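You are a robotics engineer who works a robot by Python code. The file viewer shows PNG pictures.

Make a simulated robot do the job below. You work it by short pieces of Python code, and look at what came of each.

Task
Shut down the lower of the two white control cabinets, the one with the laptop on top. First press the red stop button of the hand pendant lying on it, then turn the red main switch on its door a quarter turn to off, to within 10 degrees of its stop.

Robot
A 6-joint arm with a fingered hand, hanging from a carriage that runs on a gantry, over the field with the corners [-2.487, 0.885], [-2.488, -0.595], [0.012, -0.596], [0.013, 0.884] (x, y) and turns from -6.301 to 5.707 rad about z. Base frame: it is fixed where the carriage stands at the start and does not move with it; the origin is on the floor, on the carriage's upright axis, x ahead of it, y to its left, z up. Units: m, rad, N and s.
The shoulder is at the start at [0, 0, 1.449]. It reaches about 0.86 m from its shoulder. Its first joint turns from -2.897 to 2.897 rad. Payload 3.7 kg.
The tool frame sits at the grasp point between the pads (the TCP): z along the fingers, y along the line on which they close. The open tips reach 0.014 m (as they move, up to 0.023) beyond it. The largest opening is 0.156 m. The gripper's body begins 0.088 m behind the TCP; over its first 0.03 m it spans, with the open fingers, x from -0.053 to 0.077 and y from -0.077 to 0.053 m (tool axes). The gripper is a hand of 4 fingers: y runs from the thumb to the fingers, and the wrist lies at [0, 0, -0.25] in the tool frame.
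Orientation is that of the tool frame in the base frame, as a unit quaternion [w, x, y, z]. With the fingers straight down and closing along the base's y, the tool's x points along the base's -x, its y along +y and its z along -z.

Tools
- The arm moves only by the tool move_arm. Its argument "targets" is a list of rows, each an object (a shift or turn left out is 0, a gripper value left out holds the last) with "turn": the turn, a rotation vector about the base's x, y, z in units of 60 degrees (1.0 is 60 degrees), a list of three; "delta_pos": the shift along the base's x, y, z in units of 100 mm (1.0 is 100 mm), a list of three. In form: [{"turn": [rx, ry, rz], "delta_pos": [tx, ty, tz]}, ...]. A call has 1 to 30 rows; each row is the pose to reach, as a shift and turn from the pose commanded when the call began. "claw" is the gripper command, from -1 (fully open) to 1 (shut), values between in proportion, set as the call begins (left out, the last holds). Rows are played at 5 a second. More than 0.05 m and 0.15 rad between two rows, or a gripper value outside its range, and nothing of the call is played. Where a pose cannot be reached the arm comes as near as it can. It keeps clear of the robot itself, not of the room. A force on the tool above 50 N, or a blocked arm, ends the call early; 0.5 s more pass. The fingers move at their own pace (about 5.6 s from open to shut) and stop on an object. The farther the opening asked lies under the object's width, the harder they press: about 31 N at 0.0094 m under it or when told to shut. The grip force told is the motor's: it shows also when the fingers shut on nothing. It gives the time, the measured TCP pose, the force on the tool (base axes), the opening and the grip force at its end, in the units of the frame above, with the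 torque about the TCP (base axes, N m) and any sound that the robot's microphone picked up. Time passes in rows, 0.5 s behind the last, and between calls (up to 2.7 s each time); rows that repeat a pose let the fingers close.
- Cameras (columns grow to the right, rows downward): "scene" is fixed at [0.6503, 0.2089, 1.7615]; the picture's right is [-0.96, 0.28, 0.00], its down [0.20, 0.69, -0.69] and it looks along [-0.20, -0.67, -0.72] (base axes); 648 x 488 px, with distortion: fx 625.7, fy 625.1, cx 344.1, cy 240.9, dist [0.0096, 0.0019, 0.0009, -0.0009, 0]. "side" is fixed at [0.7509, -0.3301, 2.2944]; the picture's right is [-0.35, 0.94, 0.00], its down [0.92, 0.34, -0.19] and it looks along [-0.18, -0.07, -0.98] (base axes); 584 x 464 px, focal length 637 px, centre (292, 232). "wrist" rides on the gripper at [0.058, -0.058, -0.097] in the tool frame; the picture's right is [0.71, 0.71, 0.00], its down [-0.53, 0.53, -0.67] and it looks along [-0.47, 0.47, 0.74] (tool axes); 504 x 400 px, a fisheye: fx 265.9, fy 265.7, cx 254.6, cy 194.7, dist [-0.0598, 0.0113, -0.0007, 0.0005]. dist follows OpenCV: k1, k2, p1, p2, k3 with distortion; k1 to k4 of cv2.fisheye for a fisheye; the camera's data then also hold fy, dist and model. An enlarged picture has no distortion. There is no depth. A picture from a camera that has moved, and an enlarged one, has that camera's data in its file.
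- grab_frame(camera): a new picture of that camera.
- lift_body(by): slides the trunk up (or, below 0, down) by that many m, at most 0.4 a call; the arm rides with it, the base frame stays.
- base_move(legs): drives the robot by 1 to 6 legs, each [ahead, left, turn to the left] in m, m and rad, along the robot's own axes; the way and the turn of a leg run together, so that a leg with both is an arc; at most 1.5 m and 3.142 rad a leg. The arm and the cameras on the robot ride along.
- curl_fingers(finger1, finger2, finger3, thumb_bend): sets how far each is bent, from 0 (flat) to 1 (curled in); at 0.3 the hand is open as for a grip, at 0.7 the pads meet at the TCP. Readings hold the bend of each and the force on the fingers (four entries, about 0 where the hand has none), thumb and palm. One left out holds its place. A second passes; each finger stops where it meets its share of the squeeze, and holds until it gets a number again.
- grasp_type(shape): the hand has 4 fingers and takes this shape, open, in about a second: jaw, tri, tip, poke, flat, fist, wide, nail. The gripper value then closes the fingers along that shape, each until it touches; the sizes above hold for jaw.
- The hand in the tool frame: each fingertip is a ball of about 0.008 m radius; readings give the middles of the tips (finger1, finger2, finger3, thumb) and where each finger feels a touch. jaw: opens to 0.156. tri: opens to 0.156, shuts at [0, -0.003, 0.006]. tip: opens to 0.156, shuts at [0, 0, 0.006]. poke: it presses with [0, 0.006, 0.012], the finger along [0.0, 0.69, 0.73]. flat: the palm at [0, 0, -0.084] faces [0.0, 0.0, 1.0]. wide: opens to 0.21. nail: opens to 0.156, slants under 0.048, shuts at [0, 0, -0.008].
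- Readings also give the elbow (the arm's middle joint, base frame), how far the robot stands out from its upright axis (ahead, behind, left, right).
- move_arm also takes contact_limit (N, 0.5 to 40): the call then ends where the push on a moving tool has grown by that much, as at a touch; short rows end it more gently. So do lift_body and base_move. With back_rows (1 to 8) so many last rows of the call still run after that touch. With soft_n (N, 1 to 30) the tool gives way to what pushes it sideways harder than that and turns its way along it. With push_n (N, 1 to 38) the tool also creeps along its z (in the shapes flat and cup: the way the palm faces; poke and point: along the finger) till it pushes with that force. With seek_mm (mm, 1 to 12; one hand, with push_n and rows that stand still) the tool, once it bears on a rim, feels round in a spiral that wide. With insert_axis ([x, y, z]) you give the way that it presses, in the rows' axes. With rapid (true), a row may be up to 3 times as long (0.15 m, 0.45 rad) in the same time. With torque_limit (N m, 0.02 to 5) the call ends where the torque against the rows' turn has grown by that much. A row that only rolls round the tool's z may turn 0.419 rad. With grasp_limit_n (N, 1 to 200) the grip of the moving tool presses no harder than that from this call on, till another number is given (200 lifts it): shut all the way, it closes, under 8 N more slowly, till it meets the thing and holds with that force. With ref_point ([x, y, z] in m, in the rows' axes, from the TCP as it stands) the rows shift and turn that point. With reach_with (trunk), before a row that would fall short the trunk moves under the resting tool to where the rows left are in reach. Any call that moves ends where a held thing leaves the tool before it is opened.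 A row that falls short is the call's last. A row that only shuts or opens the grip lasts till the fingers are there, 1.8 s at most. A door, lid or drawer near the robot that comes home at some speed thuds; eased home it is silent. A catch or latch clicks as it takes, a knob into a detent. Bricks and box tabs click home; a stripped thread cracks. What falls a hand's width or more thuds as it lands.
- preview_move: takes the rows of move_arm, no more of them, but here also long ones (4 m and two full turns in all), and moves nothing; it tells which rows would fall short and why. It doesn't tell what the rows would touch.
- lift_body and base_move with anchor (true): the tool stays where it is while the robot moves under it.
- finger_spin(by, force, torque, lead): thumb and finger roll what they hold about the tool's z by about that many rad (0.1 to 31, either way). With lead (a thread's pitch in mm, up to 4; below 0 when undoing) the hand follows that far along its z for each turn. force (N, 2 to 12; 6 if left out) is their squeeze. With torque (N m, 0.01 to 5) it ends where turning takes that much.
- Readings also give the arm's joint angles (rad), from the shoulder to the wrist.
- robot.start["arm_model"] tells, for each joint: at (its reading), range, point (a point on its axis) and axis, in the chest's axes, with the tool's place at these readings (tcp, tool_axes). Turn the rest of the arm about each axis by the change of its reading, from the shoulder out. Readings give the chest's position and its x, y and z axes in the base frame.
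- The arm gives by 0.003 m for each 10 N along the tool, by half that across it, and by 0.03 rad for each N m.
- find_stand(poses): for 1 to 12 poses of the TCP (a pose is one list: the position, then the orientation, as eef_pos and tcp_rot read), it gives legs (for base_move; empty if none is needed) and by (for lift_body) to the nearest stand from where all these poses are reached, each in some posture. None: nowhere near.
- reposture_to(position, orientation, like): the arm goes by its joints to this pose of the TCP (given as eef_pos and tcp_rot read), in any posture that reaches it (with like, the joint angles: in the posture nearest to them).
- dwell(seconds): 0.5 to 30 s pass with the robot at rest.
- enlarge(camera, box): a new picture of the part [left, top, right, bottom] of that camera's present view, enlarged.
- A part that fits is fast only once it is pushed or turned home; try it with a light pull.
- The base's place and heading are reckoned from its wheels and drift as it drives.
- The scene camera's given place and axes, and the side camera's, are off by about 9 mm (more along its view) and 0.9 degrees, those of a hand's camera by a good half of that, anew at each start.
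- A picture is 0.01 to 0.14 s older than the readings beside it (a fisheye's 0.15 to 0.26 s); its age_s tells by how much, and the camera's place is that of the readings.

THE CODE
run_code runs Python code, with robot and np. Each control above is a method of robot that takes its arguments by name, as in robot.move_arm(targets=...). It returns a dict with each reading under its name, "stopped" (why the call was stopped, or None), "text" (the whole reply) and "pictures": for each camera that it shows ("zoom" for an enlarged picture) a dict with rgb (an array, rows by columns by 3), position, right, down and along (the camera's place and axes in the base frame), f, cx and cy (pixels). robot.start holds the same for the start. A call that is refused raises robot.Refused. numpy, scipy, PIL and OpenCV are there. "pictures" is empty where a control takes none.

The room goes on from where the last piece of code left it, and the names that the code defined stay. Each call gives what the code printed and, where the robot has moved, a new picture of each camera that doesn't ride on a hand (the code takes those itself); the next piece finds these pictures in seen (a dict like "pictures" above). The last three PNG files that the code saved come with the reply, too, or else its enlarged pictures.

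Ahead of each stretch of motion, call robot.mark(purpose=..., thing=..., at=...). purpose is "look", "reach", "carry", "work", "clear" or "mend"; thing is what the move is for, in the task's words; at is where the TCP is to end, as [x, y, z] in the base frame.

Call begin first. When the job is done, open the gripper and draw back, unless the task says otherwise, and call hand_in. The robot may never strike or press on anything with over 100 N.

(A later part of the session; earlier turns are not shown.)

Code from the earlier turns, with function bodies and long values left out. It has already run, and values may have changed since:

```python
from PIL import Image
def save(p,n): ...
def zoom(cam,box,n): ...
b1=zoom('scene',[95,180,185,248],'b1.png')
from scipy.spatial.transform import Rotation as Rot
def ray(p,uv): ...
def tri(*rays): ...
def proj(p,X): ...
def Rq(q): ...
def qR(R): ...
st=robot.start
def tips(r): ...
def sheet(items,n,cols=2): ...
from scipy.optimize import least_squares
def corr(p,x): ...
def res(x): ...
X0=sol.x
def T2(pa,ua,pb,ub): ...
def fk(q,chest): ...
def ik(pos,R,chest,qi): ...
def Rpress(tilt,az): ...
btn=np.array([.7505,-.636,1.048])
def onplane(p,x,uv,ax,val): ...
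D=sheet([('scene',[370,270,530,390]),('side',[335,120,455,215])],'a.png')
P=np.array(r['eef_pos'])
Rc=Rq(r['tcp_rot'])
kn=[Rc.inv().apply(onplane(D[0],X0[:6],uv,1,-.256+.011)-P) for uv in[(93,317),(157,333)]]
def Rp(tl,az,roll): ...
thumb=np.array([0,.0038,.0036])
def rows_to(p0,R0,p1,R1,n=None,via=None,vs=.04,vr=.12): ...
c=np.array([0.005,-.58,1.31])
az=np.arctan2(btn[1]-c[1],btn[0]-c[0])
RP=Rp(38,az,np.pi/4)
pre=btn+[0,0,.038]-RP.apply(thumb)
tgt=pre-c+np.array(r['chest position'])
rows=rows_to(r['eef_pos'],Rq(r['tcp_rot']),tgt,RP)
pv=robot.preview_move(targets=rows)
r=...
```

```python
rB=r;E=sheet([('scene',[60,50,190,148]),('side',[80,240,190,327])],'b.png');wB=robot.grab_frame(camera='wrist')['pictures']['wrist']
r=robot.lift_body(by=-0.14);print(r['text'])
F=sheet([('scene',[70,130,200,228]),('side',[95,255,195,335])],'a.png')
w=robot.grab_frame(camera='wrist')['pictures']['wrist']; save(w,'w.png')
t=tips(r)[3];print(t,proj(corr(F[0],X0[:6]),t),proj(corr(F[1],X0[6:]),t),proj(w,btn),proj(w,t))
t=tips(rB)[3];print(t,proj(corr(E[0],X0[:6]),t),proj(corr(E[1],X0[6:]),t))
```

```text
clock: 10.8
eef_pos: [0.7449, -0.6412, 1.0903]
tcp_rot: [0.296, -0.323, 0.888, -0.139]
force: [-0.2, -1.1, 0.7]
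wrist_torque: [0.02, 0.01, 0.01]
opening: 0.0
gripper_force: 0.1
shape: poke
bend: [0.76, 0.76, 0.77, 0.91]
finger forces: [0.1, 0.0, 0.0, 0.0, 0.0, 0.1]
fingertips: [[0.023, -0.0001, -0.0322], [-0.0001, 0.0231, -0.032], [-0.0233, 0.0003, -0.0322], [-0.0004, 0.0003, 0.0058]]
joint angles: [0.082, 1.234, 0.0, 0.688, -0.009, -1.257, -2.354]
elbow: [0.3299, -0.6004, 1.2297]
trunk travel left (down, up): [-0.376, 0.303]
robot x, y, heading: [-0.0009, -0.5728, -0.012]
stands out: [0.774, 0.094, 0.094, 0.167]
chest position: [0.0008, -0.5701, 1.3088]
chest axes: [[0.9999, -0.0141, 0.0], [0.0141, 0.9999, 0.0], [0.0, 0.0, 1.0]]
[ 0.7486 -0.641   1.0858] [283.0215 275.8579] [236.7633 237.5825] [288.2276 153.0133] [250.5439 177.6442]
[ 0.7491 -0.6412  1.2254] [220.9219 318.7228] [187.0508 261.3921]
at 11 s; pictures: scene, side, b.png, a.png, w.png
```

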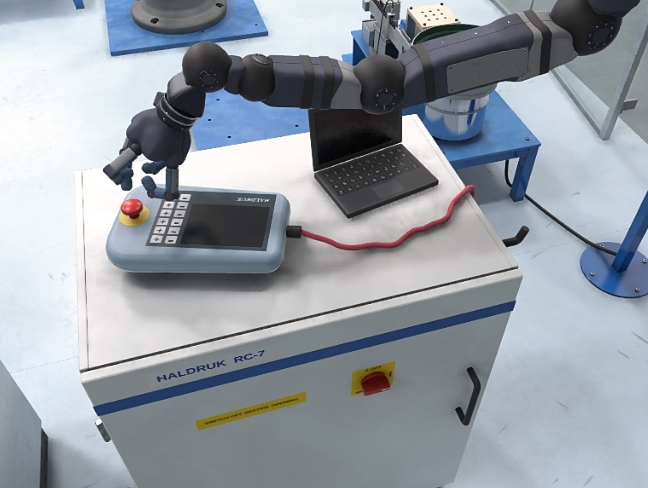

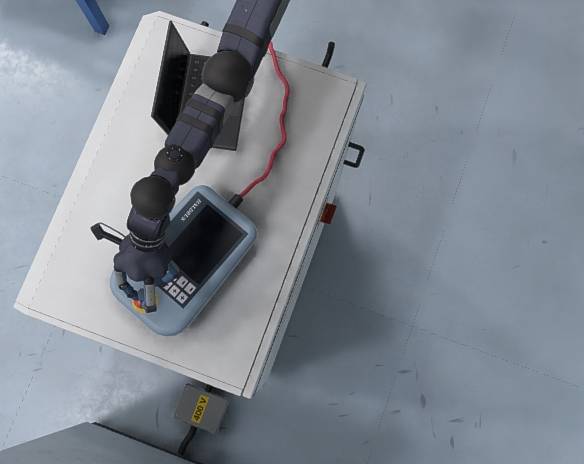

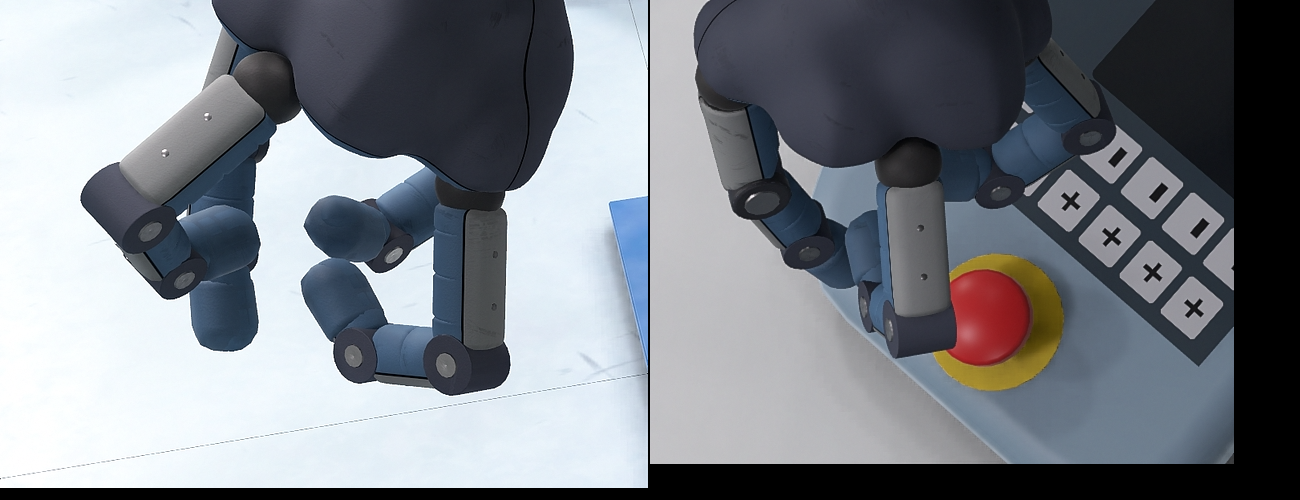

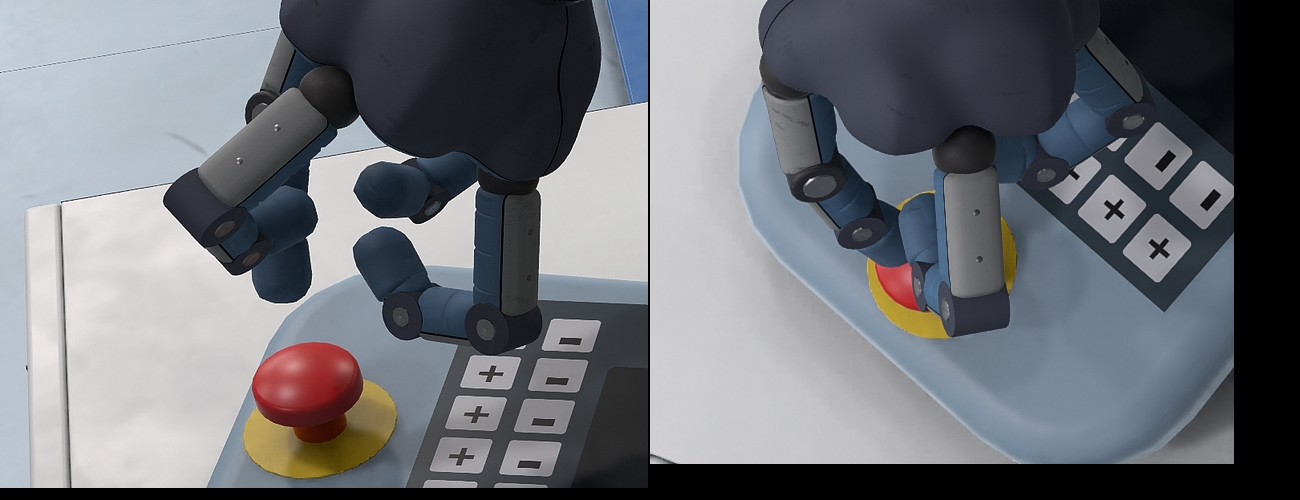

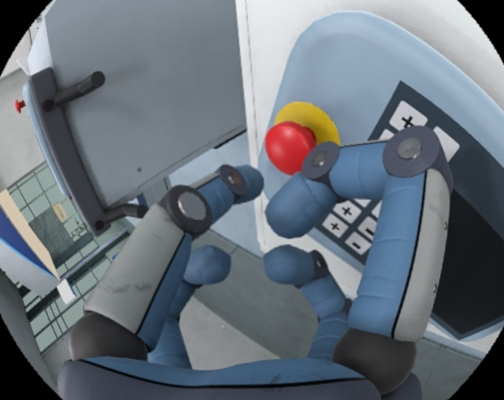

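```python
t=tips(r)[3];d=np.array([.751,-.636,0])-[t[0],t[1],0]
robot.mark(purpose='work',thing='red stop button of the hand pendant',at=(np.array(r['eef_pos'])+d+[0,0,-.048]).tolist())
zs=[.005,.010,.015,.020,.025,.029,.032,.035,.038,.040,.042,.044,.046,.048]
rows=[{'delta_pos':((d*min(1,(i+1)/4)+[0,0,-z])*10).tolist()} for i,z in enumerate(zs)]
r=robot.move_arm(targets=rows,contact_limit=32);print(r['text'],tips(r)[3])
G=sheet([('scene',[85,160,200,247]),('side',[95,255,195,335])],'a.png')
w=robot.grab_frame(camera='wrist')['pictures']['wrist']; save(w,'w.png')
```

```text
clock: 14.2
eef_pos: [0.751, -0.638, 1.0558]
tcp_rot: [0.302, -0.321, 0.886, -0.142]
force: [-7.1, -0.7, 22.6]
wrist_torque: [-0.05, 0.01, -0.03]
opening: 0.0
gripper_force: 0.1
shape: poke
bend: [0.76, 0.76, 0.77, 0.92]
finger forces: [0.0, 0.1, 0.0, 0.0, 21.7, 0.1]
fingertips: [[0.023, -0.0001, -0.0322], [-0.0001, 0.0231, -0.032], [-0.0233, 0.0003, -0.0322], [0.0003, 0.0017, 0.005]]
touch: [-, -, -, [0.0048, 0.003, 0.0142]]
joint angles: [0.072, 1.192, 0.0, 0.639, 0.012, -1.15, -2.367]
elbow: [0.328, -0.5986, 1.2165]
joints allow a turn about the tool's z of: [5.236, -0.524]
trunk travel left (down, up): [-0.376, 0.303]
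robot x, y, heading: [-0.001, -0.5727, -0.012]
stands out: [0.778, 0.094, 0.094, 0.163]
chest position: [0.0009, -0.5712, 1.3089]
chest axes: [[0.9999, -0.0141, 0.0009], [0.0141, 0.9999, -0.0002], [-0.0008, 0.0002, 1.0]]
heard: click [ 0.7531 -0.6372  1.051 ]
at 14 s; pictures: scene, side, a.png, w.png
```

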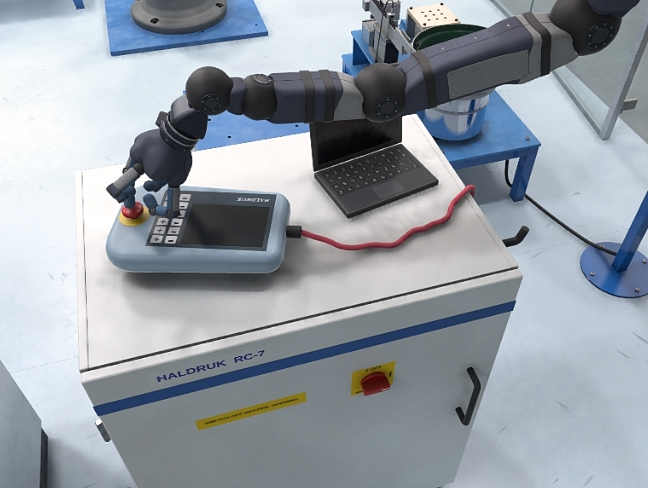

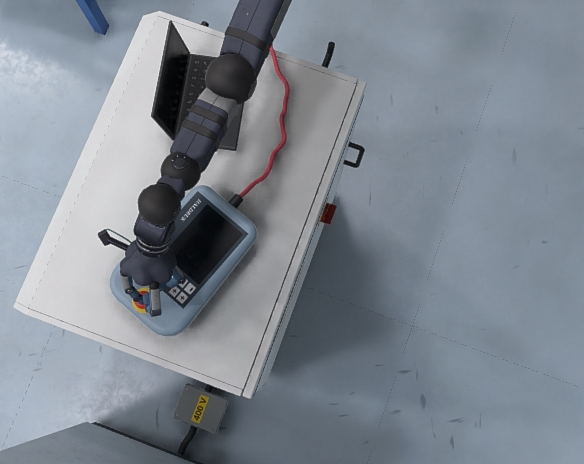

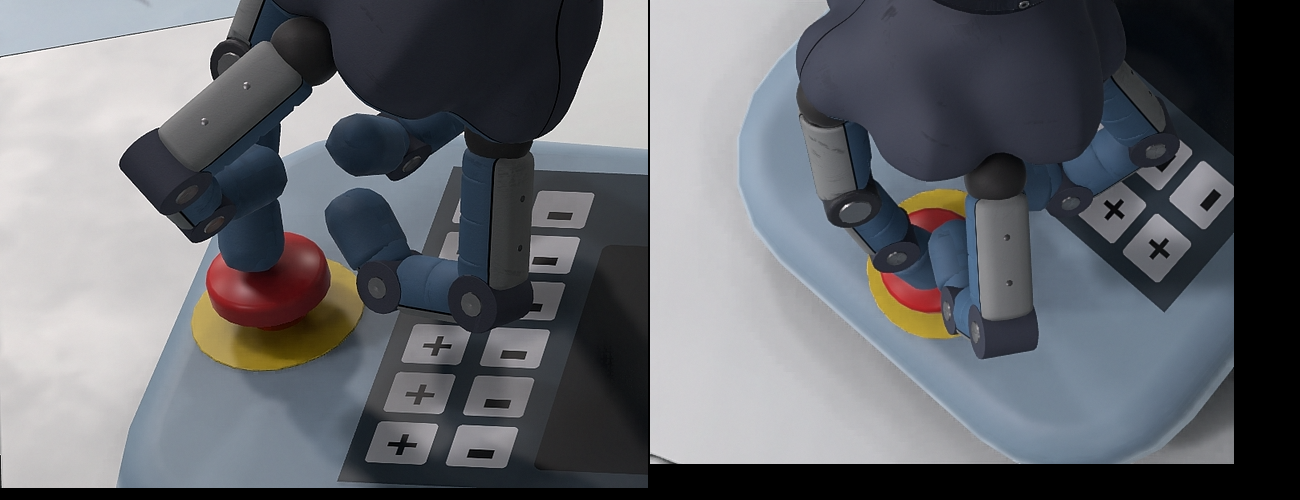

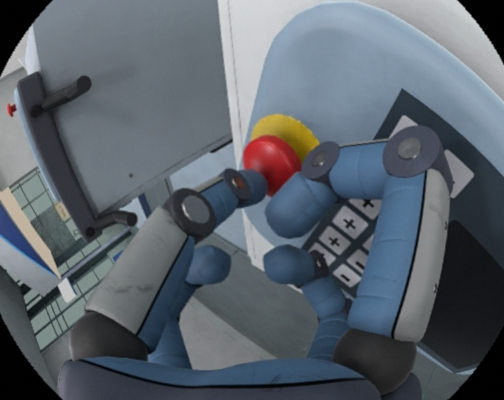

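```python
sw=np.array([.3965,-.354,.7475])
def Rsw(roll):
    z=np.array([0,-1.,0]);y=np.array([0,0,1.])
    return Rot.from_matrix(np.c_[np.cross(y,z),y,z])*Rot.from_rotvec([0,0,roll])
for cy in(0,.1,.2,.3):
  for cz in(1.15,1.08,1.0):
    c=np.array([0,cy,cz]);o=[]
    for dy in(.09,.01):
        q,e=ik(sw+[0,dy,0],Rsw(0),c,[.5,.6,0,.8,-.7,.7,0]);o.append((q.round(2),round(float(e),3)))
    print(cy,cz,o,fk(q,c)[2][3])
```

```text
0 1.15 [(array([-0.06,  0.47,  0.  ,  0.73,  1.47, -0.02,  0.37]), 0.059), (array([0.06, 0.67, 0.  , 0.3 , 1.47, 0.03, 0.6 ]), 0.02)] [ 0.2377 -0.0148  0.9057]
0 1.08 [(array([-0.05,  0.37,  0.  ,  1.23,  1.47,  0.  , -0.03]), 0.06), (array([0.07, 0.52, 0.  , 0.96, 1.47, 0.01, 0.09]), 0.012)] [ 0.1974 -0.0142  0.8021]
0 1.0 [(array([-0.06,  0.38,  0.  ,  1.55,  1.47,  0.02, -0.36]), 0.059), (array([ 0.07,  0.5 ,  0.  ,  1.38,  1.47, -0.02, -0.3 ]), 0.013)] [ 0.1921 -0.0139  0.7184]
0.1 1.15 [(array([0.11, 0.68, 0.  , 0.29, 1.44, 0.05, 0.59]), 0.02), (array([0.31, 0.71, 0.  , 0.31, 1.24, 0.15, 0.52]), 0.027)] [0.2354 0.0254 0.9146]
0.1 1.08 [(array([0.1 , 0.57, 0.  , 0.84, 1.47, 0.02, 0.16]), 0.001), (array([0.29, 0.67, 0.  , 0.64, 1.29, 0.08, 0.25]), 0.0)] [0.2287 0.0307 0.8365]
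0.1 1.0 [(array([ 0.1 ,  0.53,  0.  ,  1.31,  1.47, -0.03, -0.28]), 0.002), (array([ 0.29,  0.6 ,  0.  ,  1.18,  1.28, -0.06, -0.19]), 0.0)] [0.2102 0.0362 0.739 ]
0.2 1.15 [(array([0.36, 0.72, 0.  , 0.31, 1.19, 0.17, 0.5 ]), 0.03), (array([0.54, 0.77, 0.  , 0.3 , 0.98, 0.22, 0.42]), 0.047)] [0.2237 0.0661 0.9299]
0.2 1.08 [(array([0.34, 0.73, 0.  , 0.51, 1.25, 0.11, 0.31]), 0.0), (array([0.52, 0.85, 0.  , 0.3 , 1.06, 0.19, 0.36]), 0.016)] [0.2426 0.0623 0.8836]
0.2 1.0 [(array([ 0.34,  0.62,  0.  ,  1.13,  1.24, -0.06, -0.17]), 0.0), (array([ 0.51,  0.77,  0.  ,  0.81,  1.06, -0.01, -0.01]), 0.0)] [0.228  0.0733 0.7801]
0.3 1.15 [(array([0.58, 0.78, 0.  , 0.3 , 0.93, 0.23, 0.39]), 0.053), (array([0.74, 0.84, 0.  , 0.28, 0.72, 0.24, 0.3 ]), 0.082)] [0.2043 0.1131 0.9507]
0.3 1.08 [(array([0.56, 0.87, 0.  , 0.3 , 1.  , 0.2 , 0.34]), 0.022), (array([0.72, 0.93, 0.  , 0.28, 0.78, 0.21, 0.26]), 0.051)] [0.22   0.1076 0.9039]
0.3 1.0 [(array([0.55, 0.83, 0.  , 0.68, 1.03, 0.03, 0.05]), 0.0), (array([0.7 , 1.03, 0.  , 0.27, 0.84, 0.15, 0.2 ]), 0.022)] [0.2375 0.1014 0.8566]
at 14 s; pictures: none, as the robot has not moved
```

```python
robot.mark(purpose='clear',thing='red stop button of the hand pendant',at=[.742,-.636,1.105])
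rows=[{'delta_pos':[x,0,z]} for x,z in[(0,.08),(0,.24),(-.02,.46),(-.05,.63)]]
r=robot.move_arm(targets=rows);print(r['text'])
b3=zoom('scene',[95,180,185,248],'b3.png')
Image.fromarray(np.hstack([b1['rgb'],b3['rgb']]).astype(np.uint8)).save('b3.png')
```

```text
clock: 15.9
eef_pos: [0.7457, -0.6387, 1.1063]
tcp_rot: [0.295, -0.322, 0.889, -0.139]
force: [-0.2, 0.3, -0.8]
wrist_torque: [0.02, 0.0, 0.0]
opening: 0.0
gripper_force: 0.2
shape: poke
bend: [0.76, 0.76, 0.77, 0.91]
finger forces: [0.0, 0.0, 0.1, 0.0, 0.0, 0.0]
fingertips: [[0.023, -0.0001, -0.0322], [-0.0001, 0.0231, -0.032], [-0.0233, 0.0003, -0.0322], [-0.0003, 0.0001, 0.0062]]
joint angles: [0.075, 1.253, 0.0, 0.705, 0.003, -1.292, -2.361]
elbow: [0.3325, -0.6026, 1.2363]
joints allow a turn about the tool's z of: [5.411, -0.698]
trunk travel left (down, up): [-0.376, 0.303]
robot x, y, heading: [-0.001, -0.5728, -0.012]
stands out: [0.773, 0.094, 0.094, 0.164]
chest position: [-0.0001, -0.5707, 1.3082]
chest axes: [[0.9999, -0.0141, 0.0], [0.0141, 0.9999, 0.0], [0.0, 0.0, 1.0]]
at 16 s; pictures: scene, side, b3.png
```

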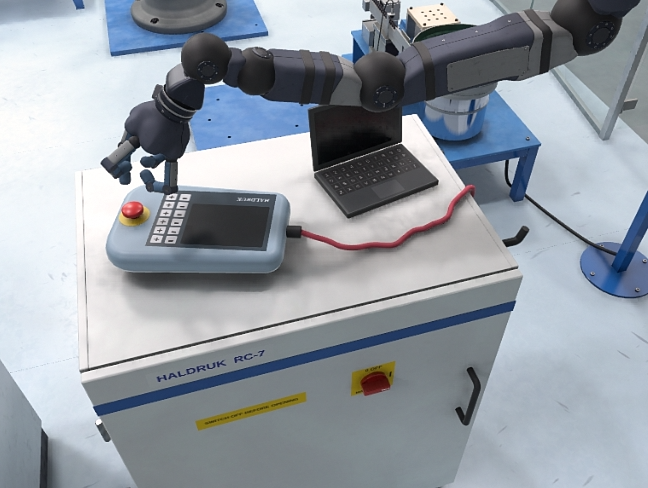

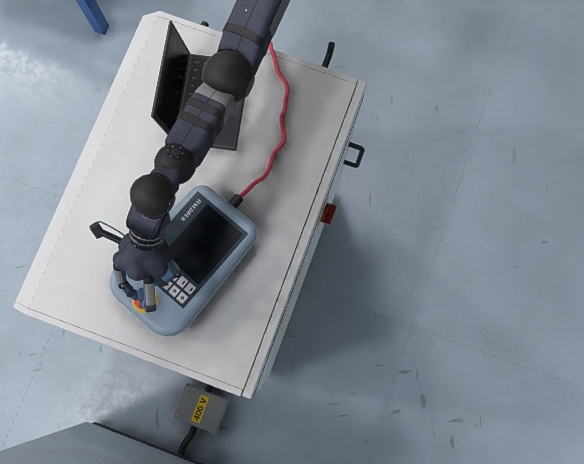

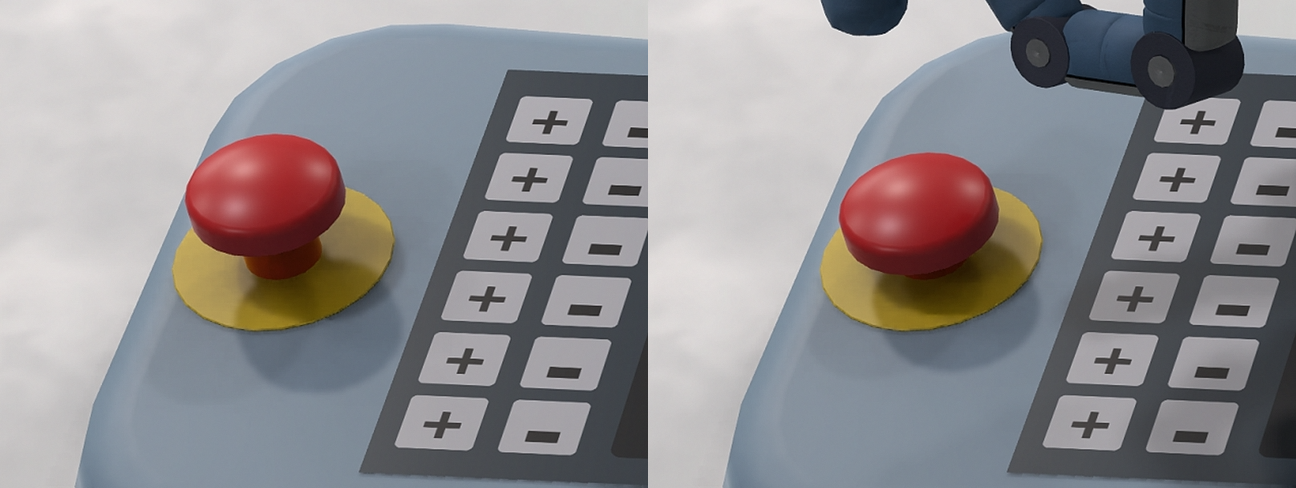

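```python
x,y,h=r['robot x, y, heading'];turn=-.33
dv=np.array([-.005-x,.17-y]);a=h+turn/2
leg=np.array([[np.cos(a),np.sin(a)],[-np.sin(a),np.cos(a)]])@dv*(turn/2)/np.sin(turn/2);print(leg)
presw=sw+[0,.075,0]
robot.mark(purpose='reach',thing='red main switch on the door',at=presw.tolist())
r=robot.base_move(legs=[[float(leg[0]),float(leg[1]),turn]]);print(r['text'])
RS=Rsw(-np.pi/4);dz=1.0-r['chest position'][2]
rows=rows_to(r['eef_pos'],Rq(r['tcp_rot']),presw-[0,0,dz],RS,vr=.135);print(len(rows),dz)
print(robot.preview_move(targets=rows)['text'])
q=np.array(r['joint angles']);q[0]-=r['robot x, y, heading'][2]
for ro in rows:
    q,e=ik(np.array(r['eef_pos'])+np.array(ro['delta_pos'])/10,Rot.from_rotvec(np.array(ro['turn'])*np.pi/3)*Rq(r['tcp_rot']),np.array(r['chest position']),q);print(q.round(2),round(e,3))
```

```text
[-0.1353  0.7338]
clock: 19.9
eef_pos: [0.6766, -0.1652, 1.1055]
tcp_rot: [0.269, -0.171, 0.93, -0.186]
force: [0.7, -0.1, 0.5]
wrist_torque: [0.01, -0.01, 0.0]
opening: 0.0
gripper_force: 0.0
shape: poke
bend: [0.76, 0.76, 0.77, 0.91]
finger forces: [0.0, 0.0, 0.0, 0.0, 0.0, 0.1]
fingertips: [[0.023, -0.0001, -0.0322], [-0.0001, 0.0231, -0.032], [-0.0233, 0.0003, -0.0322], [-0.0003, 0.0001, 0.0062]]
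joint angles: [0.077, 1.255, 0.0, 0.696, 0.002, -1.286, -2.361]
elbow: [0.2984, 0.0051, 1.2368]
trunk travel left (down, up): [-0.375, 0.304]
robot x, y, heading: [-0.0072, 0.1421, -0.347]
stands out: [0.774, 0.094, 0.094, 0.165]
chest position: [-0.004, 0.1405, 1.3085]
chest axes: [[0.9408, -0.3389, -0.0001], [0.3389, 0.9408, 0.0], [0.0001, 0.0, 1.0]]
24 -0.3085
every row is in reach
fingertips at the last pose, as now bent (base frame): [[0.413, -0.246, 1.04], [0.413, -0.246, 1.072], [0.38, -0.246, 1.072], [0.397, -0.284, 1.056]]
[ 0.43  1.17  0.    0.86  0.02 -1.33 -2.33] 0.0
[ 0.43  1.1   0.    1.    0.05 -1.35 -2.32] 0.0
[ 0.43  1.02  0.    1.12  0.11 -1.35 -2.32] 0.0
[ 0.42  0.95  0.    1.23  0.2  -1.33 -2.34] 0.0
[ 0.42  0.89  0.    1.33  0.29 -1.3  -2.35] 0.0
[ 0.41  0.82  0.    1.42  0.37 -1.25 -2.34] 0.0
[ 0.4   0.75  0.    1.5   0.43 -1.19 -2.32] 0.0
[ 0.39  0.69  0.    1.56  0.49 -1.12 -2.28] 0.0
[ 0.38  0.63  0.    1.61  0.54 -1.03 -2.23] 0.0
[ 0.37  0.58  0.    1.65  0.59 -0.94 -2.17] 0.0
[ 0.35  0.53  0.    1.67  0.64 -0.83 -2.1 ] 0.0
[ 0.33  0.49  0.    1.68  0.69 -0.73 -2.02] 0.0
[ 0.32  0.46  0.    1.67  0.74 -0.62 -1.94] 0.0
[ 0.3   0.44  0.    1.65  0.8  -0.52 -1.85] 0.0
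[ 0.28  0.43  0.    1.62  0.86 -0.43 -1.76] 0.0
[ 0.26  0.43  0.    1.58  0.92 -0.34 -1.67] 0.0
[ 0.25  0.44  0.    1.54  0.99 -0.27 -1.57] 0.0
[ 0.24  0.45  0.    1.49  1.05 -0.21 -1.47] 0.0
[ 0.23  0.47  0.    1.44  1.11 -0.16 -1.38] 0.0
[ 0.23  0.5   0.    1.38  1.17 -0.12 -1.29] 0.0
[ 0.23  0.52  0.    1.33  1.22 -0.09 -1.2 ] 0.0
[ 0.23  0.54  0.    1.28  1.27 -0.07 -1.12] 0.0
[ 0.23  0.57  0.    1.24  1.31 -0.06 -1.05] 0.0
[ 0.23  0.59  0.    1.2   1.34 -0.05 -1.  ] 0.0
at 20 s; pictures: scene, side
```

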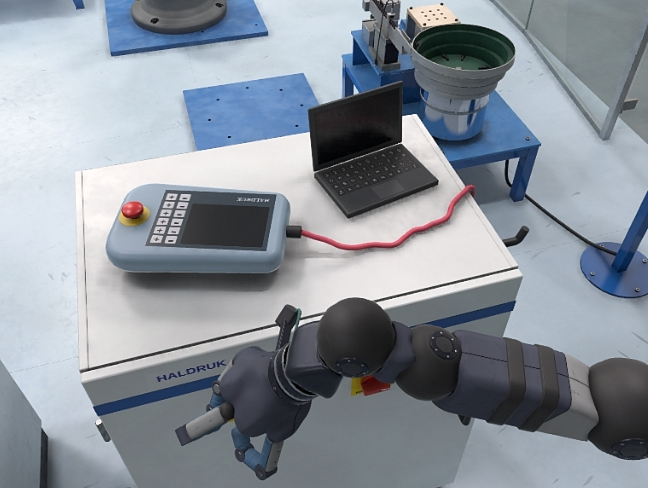

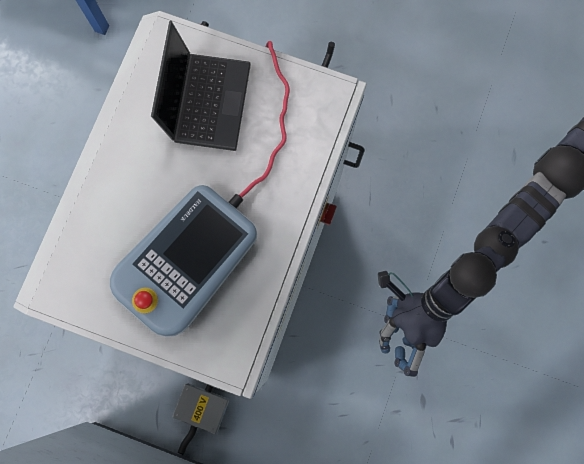

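```python
r=robot.grasp_type(shape='jaw')
r=robot.move_arm(targets=rows,claw=0.0);print(r['stopped'],r['eef_pos'],r['chest position'])
if not r['stopped']:
    r=robot.lift_body(by=float(sw[2]-r['eef_pos'][2]));print(r['text'])
H=sheet([('scene',[310,350,450,455]),('side',[305,175,415,262])],'a.png')
w=robot.grab_frame(camera='wrist')['pictures']['wrist']
Image.fromarray(np.asarray(w['rgb']).astype(np.uint8)).resize((1008,800),Image.LANCZOS).save('w.png')
for t in tips(r):print(t,proj(corr(H[0],X0[:6]),t),proj(corr(H[1],X0[6:]),t),2*proj(w,t))
```

```text
None [0.3955, -0.2793, 1.0557] [-0.0038, 0.1407, 1.3085]
clock: 30.1
eef_pos: [0.3959, -0.2777, 0.7483]
tcp_rot: [0.653, 0.653, 0.272, -0.27]
force: [0.1, -0.7, -0.2]
wrist_torque: [0.02, 0.0, -0.02]
opening: 0.0766
gripper_force: 0.0
shape: jaw
bend: [0.5, 0.5, 0.5, 0.5]
finger forces: [0.0, 0.0, 0.0, 0.0, 0.0, 0.1]
fingertips: [[0.0462, -0.0002, 0.0062], [-0.0005, 0.0477, 0.006], [-0.0474, -0.0004, 0.0059], [-0.0002, -0.0468, 0.0066]]
joint angles: [-0.108, 0.586, 0.0, 1.206, 1.339, -0.052, -1.0]
elbow: [0.2042, 0.0911, 0.7369]
trunk travel left (down, up): [-0.067, 0.612]
robot x, y, heading: [-0.0072, 0.1424, -0.347]
stands out: [0.57, 0.094, 0.094, 0.29]
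chest position: [-0.0056, 0.1411, 0.9998]
chest axes: [[0.9408, -0.3389, 0.0], [0.3389, 0.9408, 0.0], [0.0, 0.0, 1.0]]
[ 0.4284 -0.2838  0.7154] [282.966 387.772] [246.2292 337.3423] [663.9492 242.493 ]
[ 0.4293 -0.2836  0.7823] [288.8536 303.718 ] [259.4051 313.5866] [627.4955 447.8838]
[ 0.3622 -0.2837  0.7816] [456.6654 257.8957] [307.3955 178.5511] [401.155  446.4384]
[ 0.3626 -0.2844  0.7154] [440.1108 341.7548] [290.5632 209.6865] [366.0947 240.8813]
at 30 s; pictures: scene, side, a.png, w.png
```

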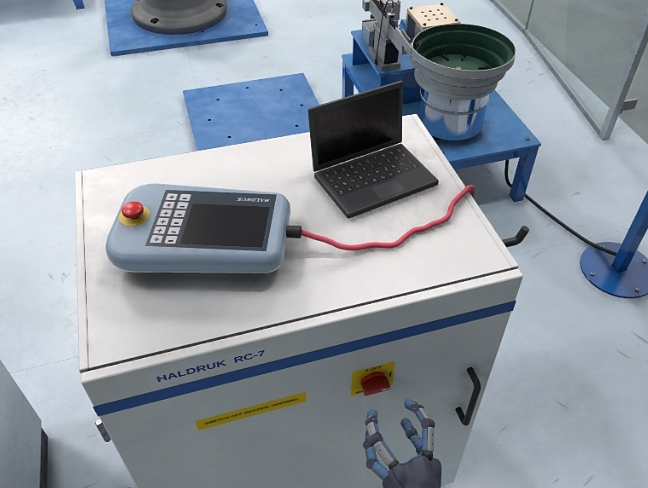

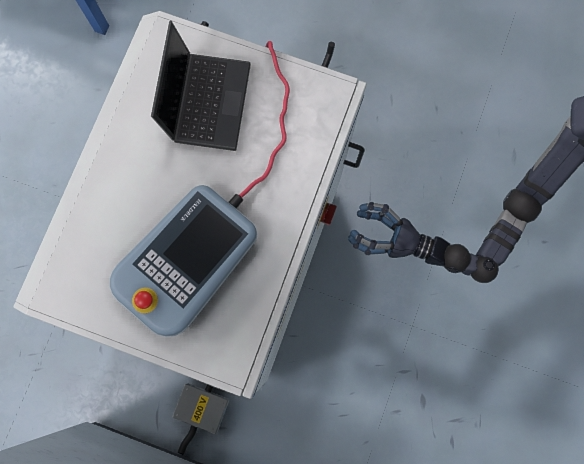

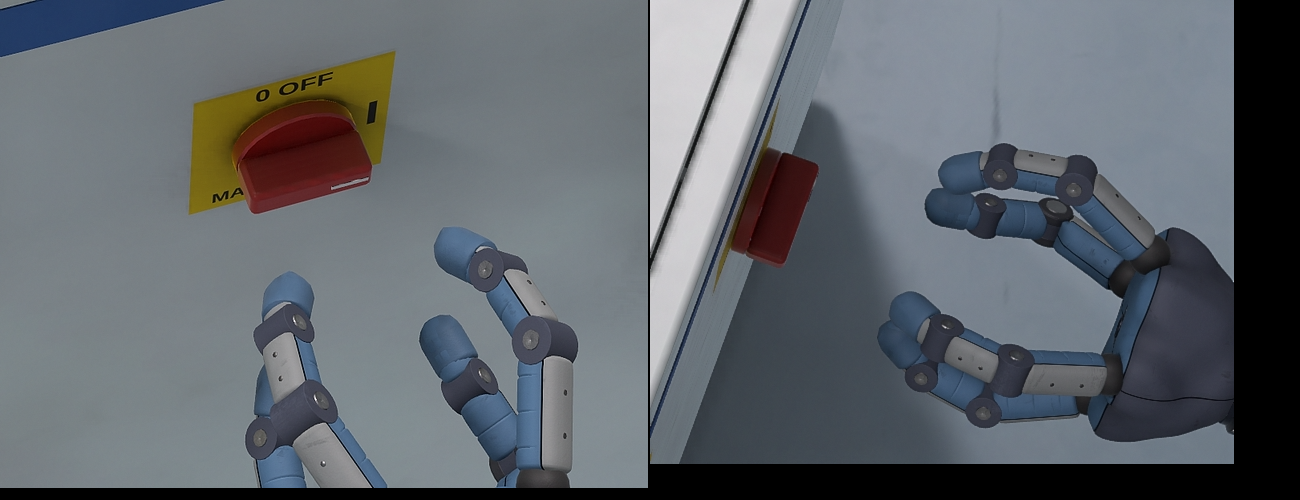

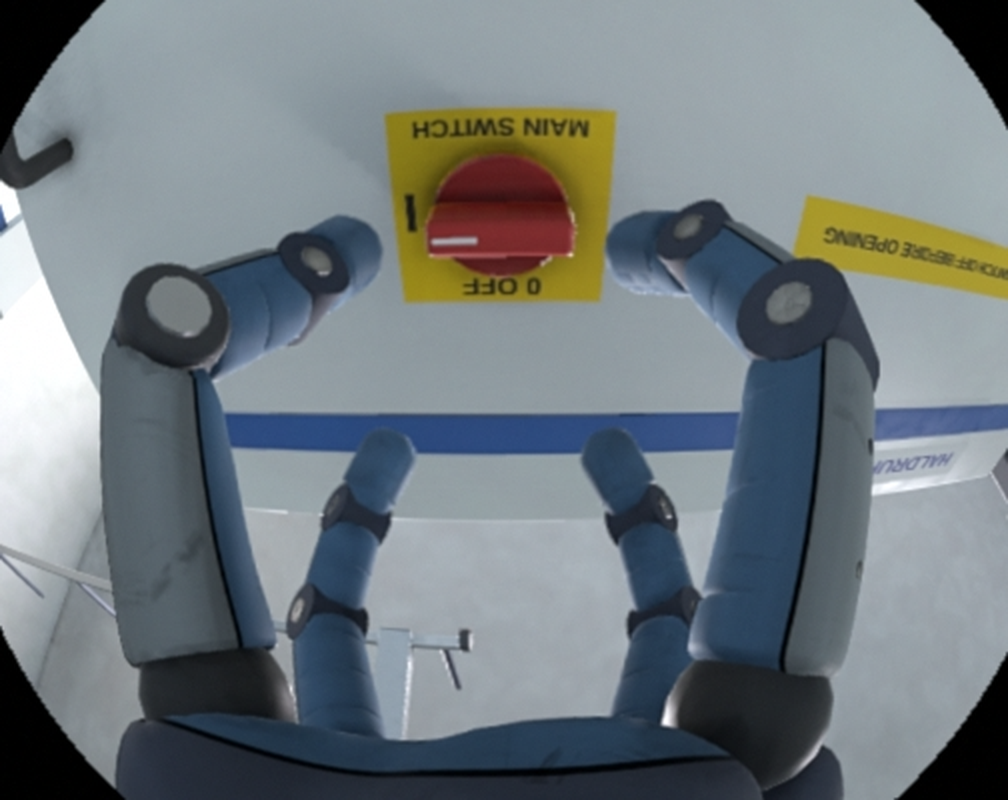

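```python
Tn=tips(r)
offs=[]
for i,ua,ub in[(1,(288,297),(262,313)),(2,(458,251),(309,175)),(3,(442,338),(295,208))]:
    X,e=T2(H[0],ua,H[1],ub);offs.append(X-Tn[i]);print(X-Tn[i],e)
# wrist camera corrected by the fingertips (tool frame)
def tool_cam(p,rr):
    R=Rq(rr['tcp_rot']).inv();q=dict(p);q['position']=R.apply(p['position']-np.array(rr['eef_pos']))
    for k in('right','down','along'):q[k]=R.apply(p[k])
    return q
wt=tool_cam(w,r)
obs=[(r['fingertips'][i],np.array(u)/2) for i,u in enumerate([(645,252),(611,456),(387,456),(346,252)])]+[(st['fingertips'][i],u) for i,u in enumerate([(387,76),(337,254),(162,254),(107,79)])]
f=lambda x:np.r_[x[:3]/.004,x[3:]/.007,np.concatenate([(proj(corr(wt,x),X)-u)/1.5 for X,u in obs])]
XW=least_squares(f,np.zeros(6)).x;print(XW,f(XW).round(1))
def wray(uv,rr):
    o,d=ray(corr(wt,XW),uv);R=Rq(rr['tcp_rot']);return R.apply(o)+rr['eef_pos'],R.apply(d)
for yv in(-.370,-.372,-.375):
    c4=[]
    for uv in[(386,114),(616,111),(600,300),(405,302)]:
        o,d=wray(np.array(uv)/2,r);c4.append(o+d*(yv-o[1])/d[1])
    c4=np.array(c4);print(yv,c4.mean(0),np.linalg.norm(c4-np.roll(c4,1,0),axis=1))
print(c4)
```

```text
[0.0008 0.0008 0.0068] [0.0001, 0.0001]
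[-0.0004 -0.0001  0.0049] [0.0002, 0.0002]
[0.     0.0015 0.0059] [0.0002, 0.0002]
[ 0.0046  0.002   0.0003  0.0032  0.0086 -0.0001] [ 1.1  0.5  0.1  0.5  1.2 -0.  -1.2  0.5 -0.2  0.4 -0.5 -0.1 -0.1  0.9
  1.8 -0.5  0.1 -1.3  0.2 -0.9  0.3 -0. ]
-0.37 [ 0.3966 -0.37    0.7404] [0.082  0.0821 0.0819 0.0825]
-0.372 [ 0.3966 -0.372   0.7412] [0.0829 0.083  0.0828 0.0834]
-0.375 [ 0.3965 -0.375   0.7424] [0.0842 0.0843 0.0841 0.0847]
[[ 0.3544 -0.375   0.7006]
 [ 0.4387 -0.375   0.7002]
 [ 0.4388 -0.375   0.7842]
 [ 0.3542 -0.375   0.7848]]
at 30 s; pictures: none, as the robot has not moved
```

```python
g=np.array([.3964,-.3478,.7418])
robot.mark(purpose='reach',thing='red main switch on the door',at=g.tolist())
p0=np.array(r['eef_pos'])
rows=rows_to(p0,Rq(r['tcp_rot']),g,RS,n=8,via=np.array([g[0],p0[1]-.025,g[2]]))
r=robot.move_arm(targets=rows,claw=0.25,contact_limit=6);print(r['text'])
H=sheet([('scene',[325,350,435,433]),('side',[300,180,390,251])],'a.png')
w=robot.grab_frame(camera='wrist')['pictures']['wrist']
Image.fromarray(np.asarray(w['rgb']).astype(np.uint8)).resize((1008,800),Image.LANCZOS).save('w.png')
```

```text
clock: 33.5
eef_pos: [0.3963, -0.3488, 0.7416]
tcp_rot: [0.653, 0.653, 0.272, -0.27]
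force: [-0.1, 0.4, 0.0]
wrist_torque: [0.04, 0.02, -0.01]
opening: 0.0586
gripper_force: 0.1
shape: jaw
bend: [0.55, 0.55, 0.55, 0.55]
finger forces: [0.1, 0.0, 0.0, 0.1, 0.0, 0.0]
fingertips: [[0.0374, 0.0007, 0.0057], [-0.0002, 0.0362, 0.0063], [-0.0371, 0.0007, 0.0064], [-0.0007, -0.0372, 0.0057]]
joint angles: [0.051, 0.677, 0.0, 0.976, 1.175, -0.031, -0.86]
elbow: [0.2176, 0.0518, 0.7584]
joints allow a turn about the tool's z of: [3.84, -2.094]
trunk travel left (down, up): [-0.067, 0.612]
robot x, y, heading: [-0.0072, 0.1424, -0.347]
stands out: [0.589, 0.094, 0.094, 0.353]
chest position: [-0.0056, 0.1411, 1.0]
chest axes: [[0.9408, -0.3389, 0.0], [0.3389, 0.9408, 0.0], [0.0, 0.0, 1.0]]
at 34 s; pictures: scene, side, a.png, w.png
```

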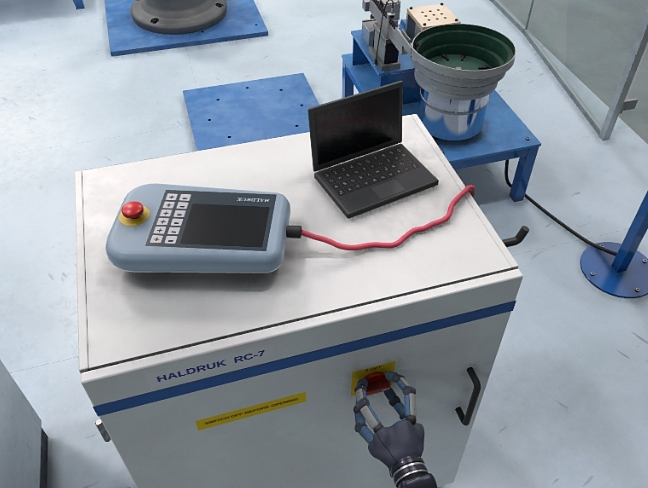

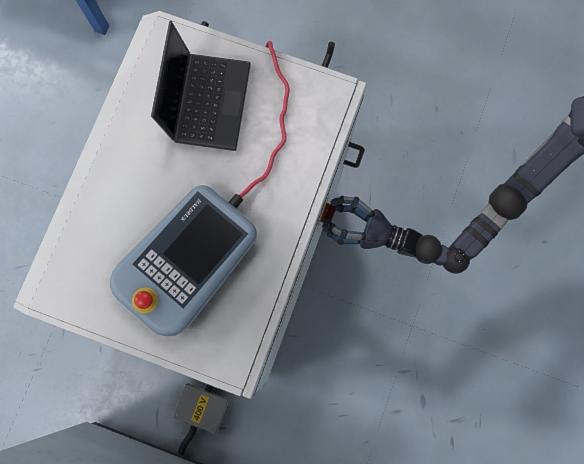

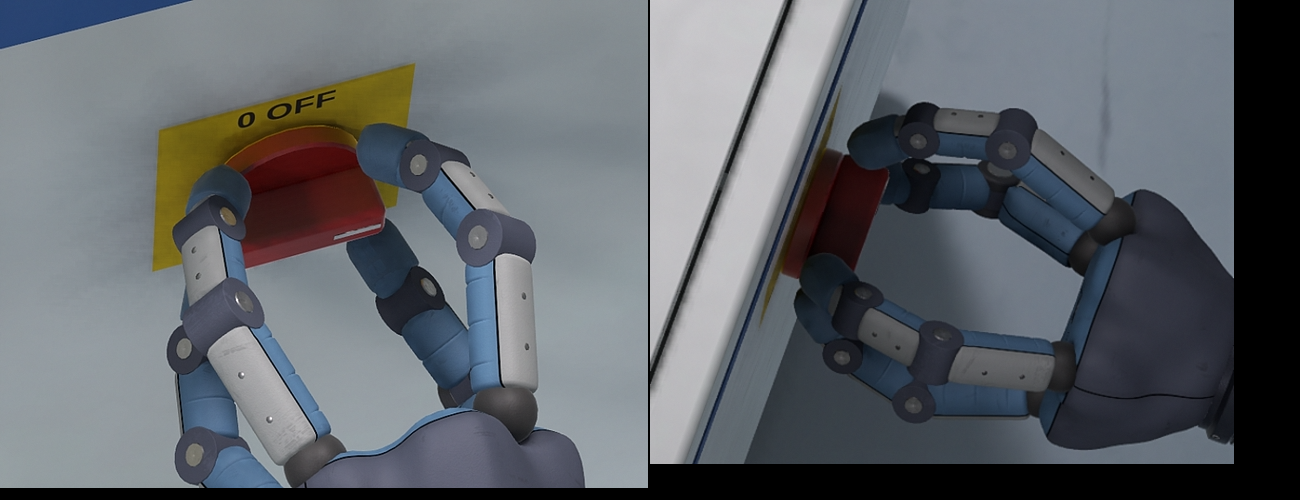

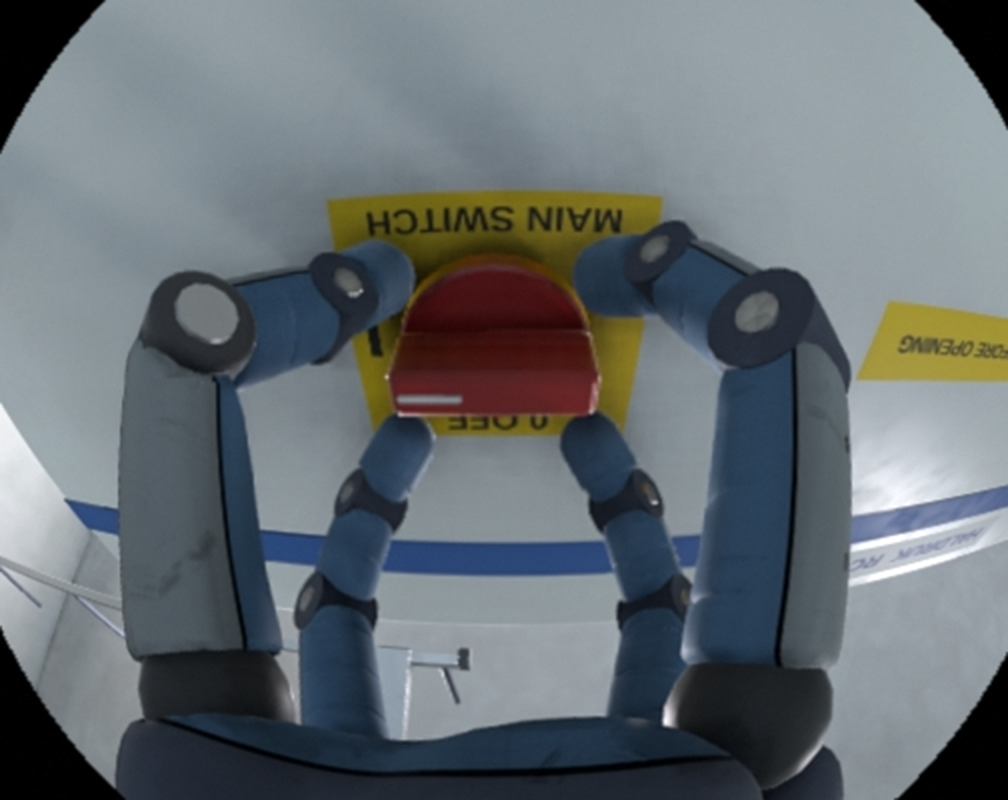

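```python
r=robot.move_arm(targets=[{'delta_pos':[0,0,0]}],claw=1.0);print(r['text'])
H=sheet([('scene',[325,350,435,433]),('side',[300,180,390,251])],'a.png')
w=robot.grab_frame(camera='wrist')['pictures']['wrist']
Image.fromarray(np.asarray(w['rgb']).astype(np.uint8)).resize((1008,800),Image.LANCZOS).save('w.png')
```

```text
clock: 36.0
eef_pos: [0.3952, -0.3501, 0.7398]
tcp_rot: [0.654, 0.654, 0.27, -0.269]
force: [-0.2, -3.4, 0.3]
mean force: [-0.1, -0.53, 0.1]
wrist_torque: [-0.03, -0.16, 0.0]
opening: 0.0212
gripper_force: 30.9
shape: jaw
bend: [0.71, 0.68, 0.69, 0.65]
finger forces: [23.6, 23.9, 25.7, 0.0, 26.4, 0.0]
fingertips: [[0.0091, -0.0063, 0.0027], [-0.0045, 0.0149, 0.0031], [-0.0139, 0.0063, 0.003], [0.0003, -0.0141, 0.0033]]
touch: [[0.0064, -0.003, 0.0039], [-0.0021, 0.0109, 0.0046], [-0.0098, 0.0029, 0.0055], [-0.0037, -0.0104, 0.0041]]
joint angles: [0.052, 0.677, 0.0, 0.972, 1.173, -0.033, -0.853]
elbow: [0.2176, 0.0518, 0.7584]
joints allow a turn about the tool's z of: [3.84, -2.094]
trunk travel left (down, up): [-0.067, 0.612]
robot x, y, heading: [-0.0072, 0.1423, -0.347]
stands out: [0.578, 0.094, 0.094, 0.348]
chest position: [-0.0055, 0.1416, 0.9996]
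chest axes: [[0.9408, -0.339, 0.0], [0.339, 0.9408, -0.0004], [0.0001, 0.0004, 1.0]]
at 36 s; pictures: scene, side, a.png, w.png
```

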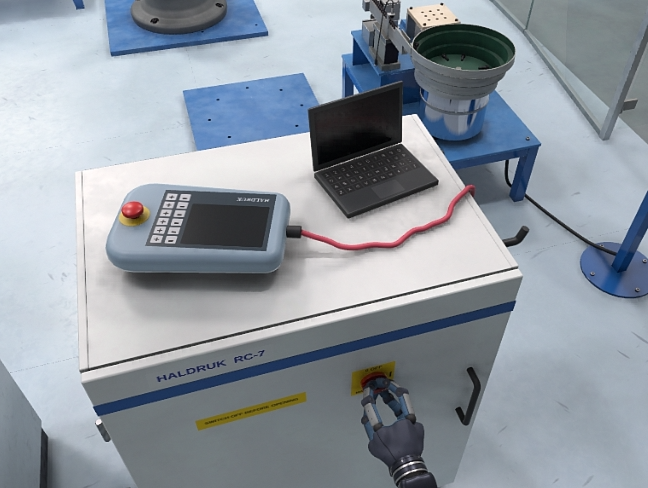

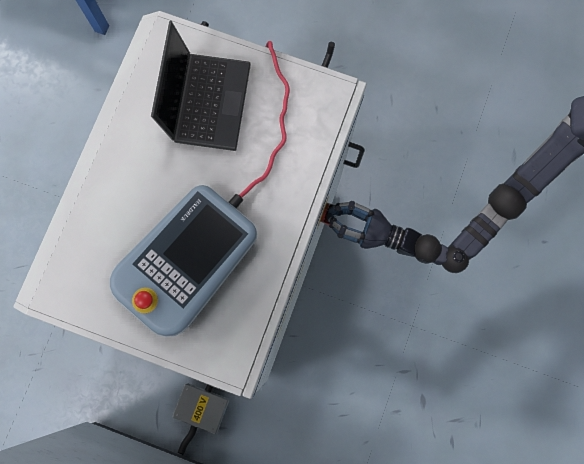

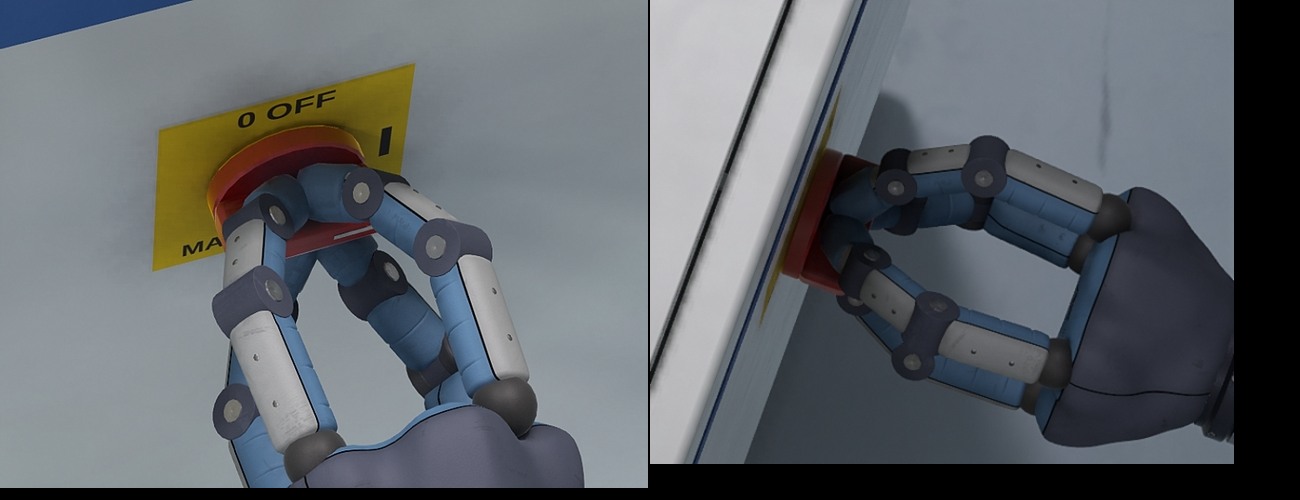

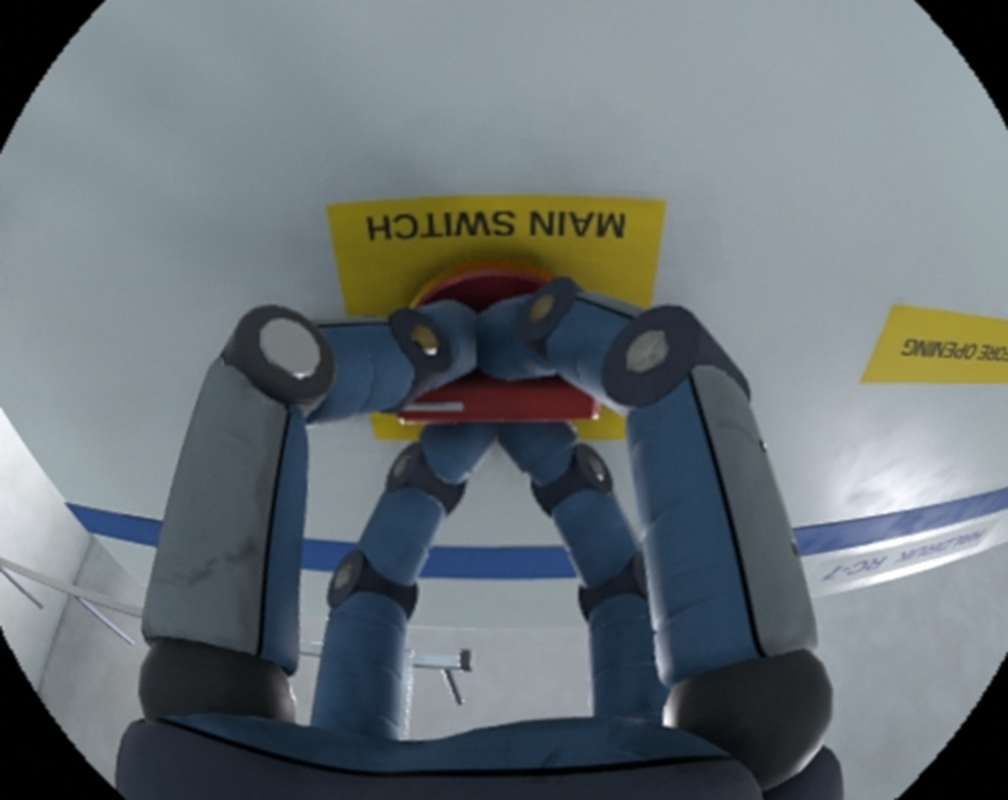

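```python
robot.mark(purpose='work',thing='red main switch on the door',at=g.tolist())
rows=[{'turn':[0,1.5*i/15,0]} for i in range(1,16)]
r=robot.move_arm(targets=rows,torque_limit=2.0);print(r['text'])
def look():
    global H,w
    print('hand turned',np.degrees((Rq(r['tcp_rot'])*RS.inv()).as_rotvec()))
    H=sheet([('scene',[325,350,435,433]),('side',[300,180,390,251])],'a.png')
    w=robot.grab_frame(camera='wrist')['pictures']['wrist']
    Image.fromarray(np.asarray(w['rgb']).astype(np.uint8)).resize((1008,800),Image.LANCZOS).save('w.png')
look()
```

```text
clock: 39.5
eef_pos: [0.3945, -0.3499, 0.7412]
tcp_rot: [-0.275, -0.276, -0.651, 0.652]
force: [-5.1, -2.0, 1.9]
wrist_torque: [-0.01, -0.42, 0.2]
opening: 0.0218
gripper_force: 30.4
shape: jaw
bend: [0.71, 0.68, 0.68, 0.65]
finger forces: [30.6, 33.1, 33.7, 0.0, 42.0, 0.1]
fingertips: [[0.0098, -0.006, 0.0025], [-0.0045, 0.0149, 0.0025], [-0.0138, 0.0056, 0.004], [-0.0002, -0.0135, 0.003]]
touch: [[0.0056, -0.002, 0.0056], [-0.0003, 0.0118, 0.0056], [-0.0107, 0.0023, 0.0057], [-0.0026, -0.0109, 0.0021]]
joint angles: [0.052, 0.674, 0.0, 0.988, 1.173, -0.035, -2.424]
elbow: [0.2153, 0.0482, 0.7584]
joints allow a turn about the tool's z of: [5.411, -0.524]
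trunk travel left (down, up): [-0.067, 0.612]
robot x, y, heading: [-0.0072, 0.1424, -0.347]
stands out: [0.581, 0.094, 0.094, 0.347]
chest position: [-0.0059, 0.1417, 0.9996]
chest axes: [[0.9408, -0.339, -0.0003], [0.339, 0.9408, -0.0005], [0.0005, 0.0003, 1.0]]
heard: click
hand turned [ 0.0486 89.1559 -0.1173]
at 40 s; pictures: scene, side, a.png, w.png
```

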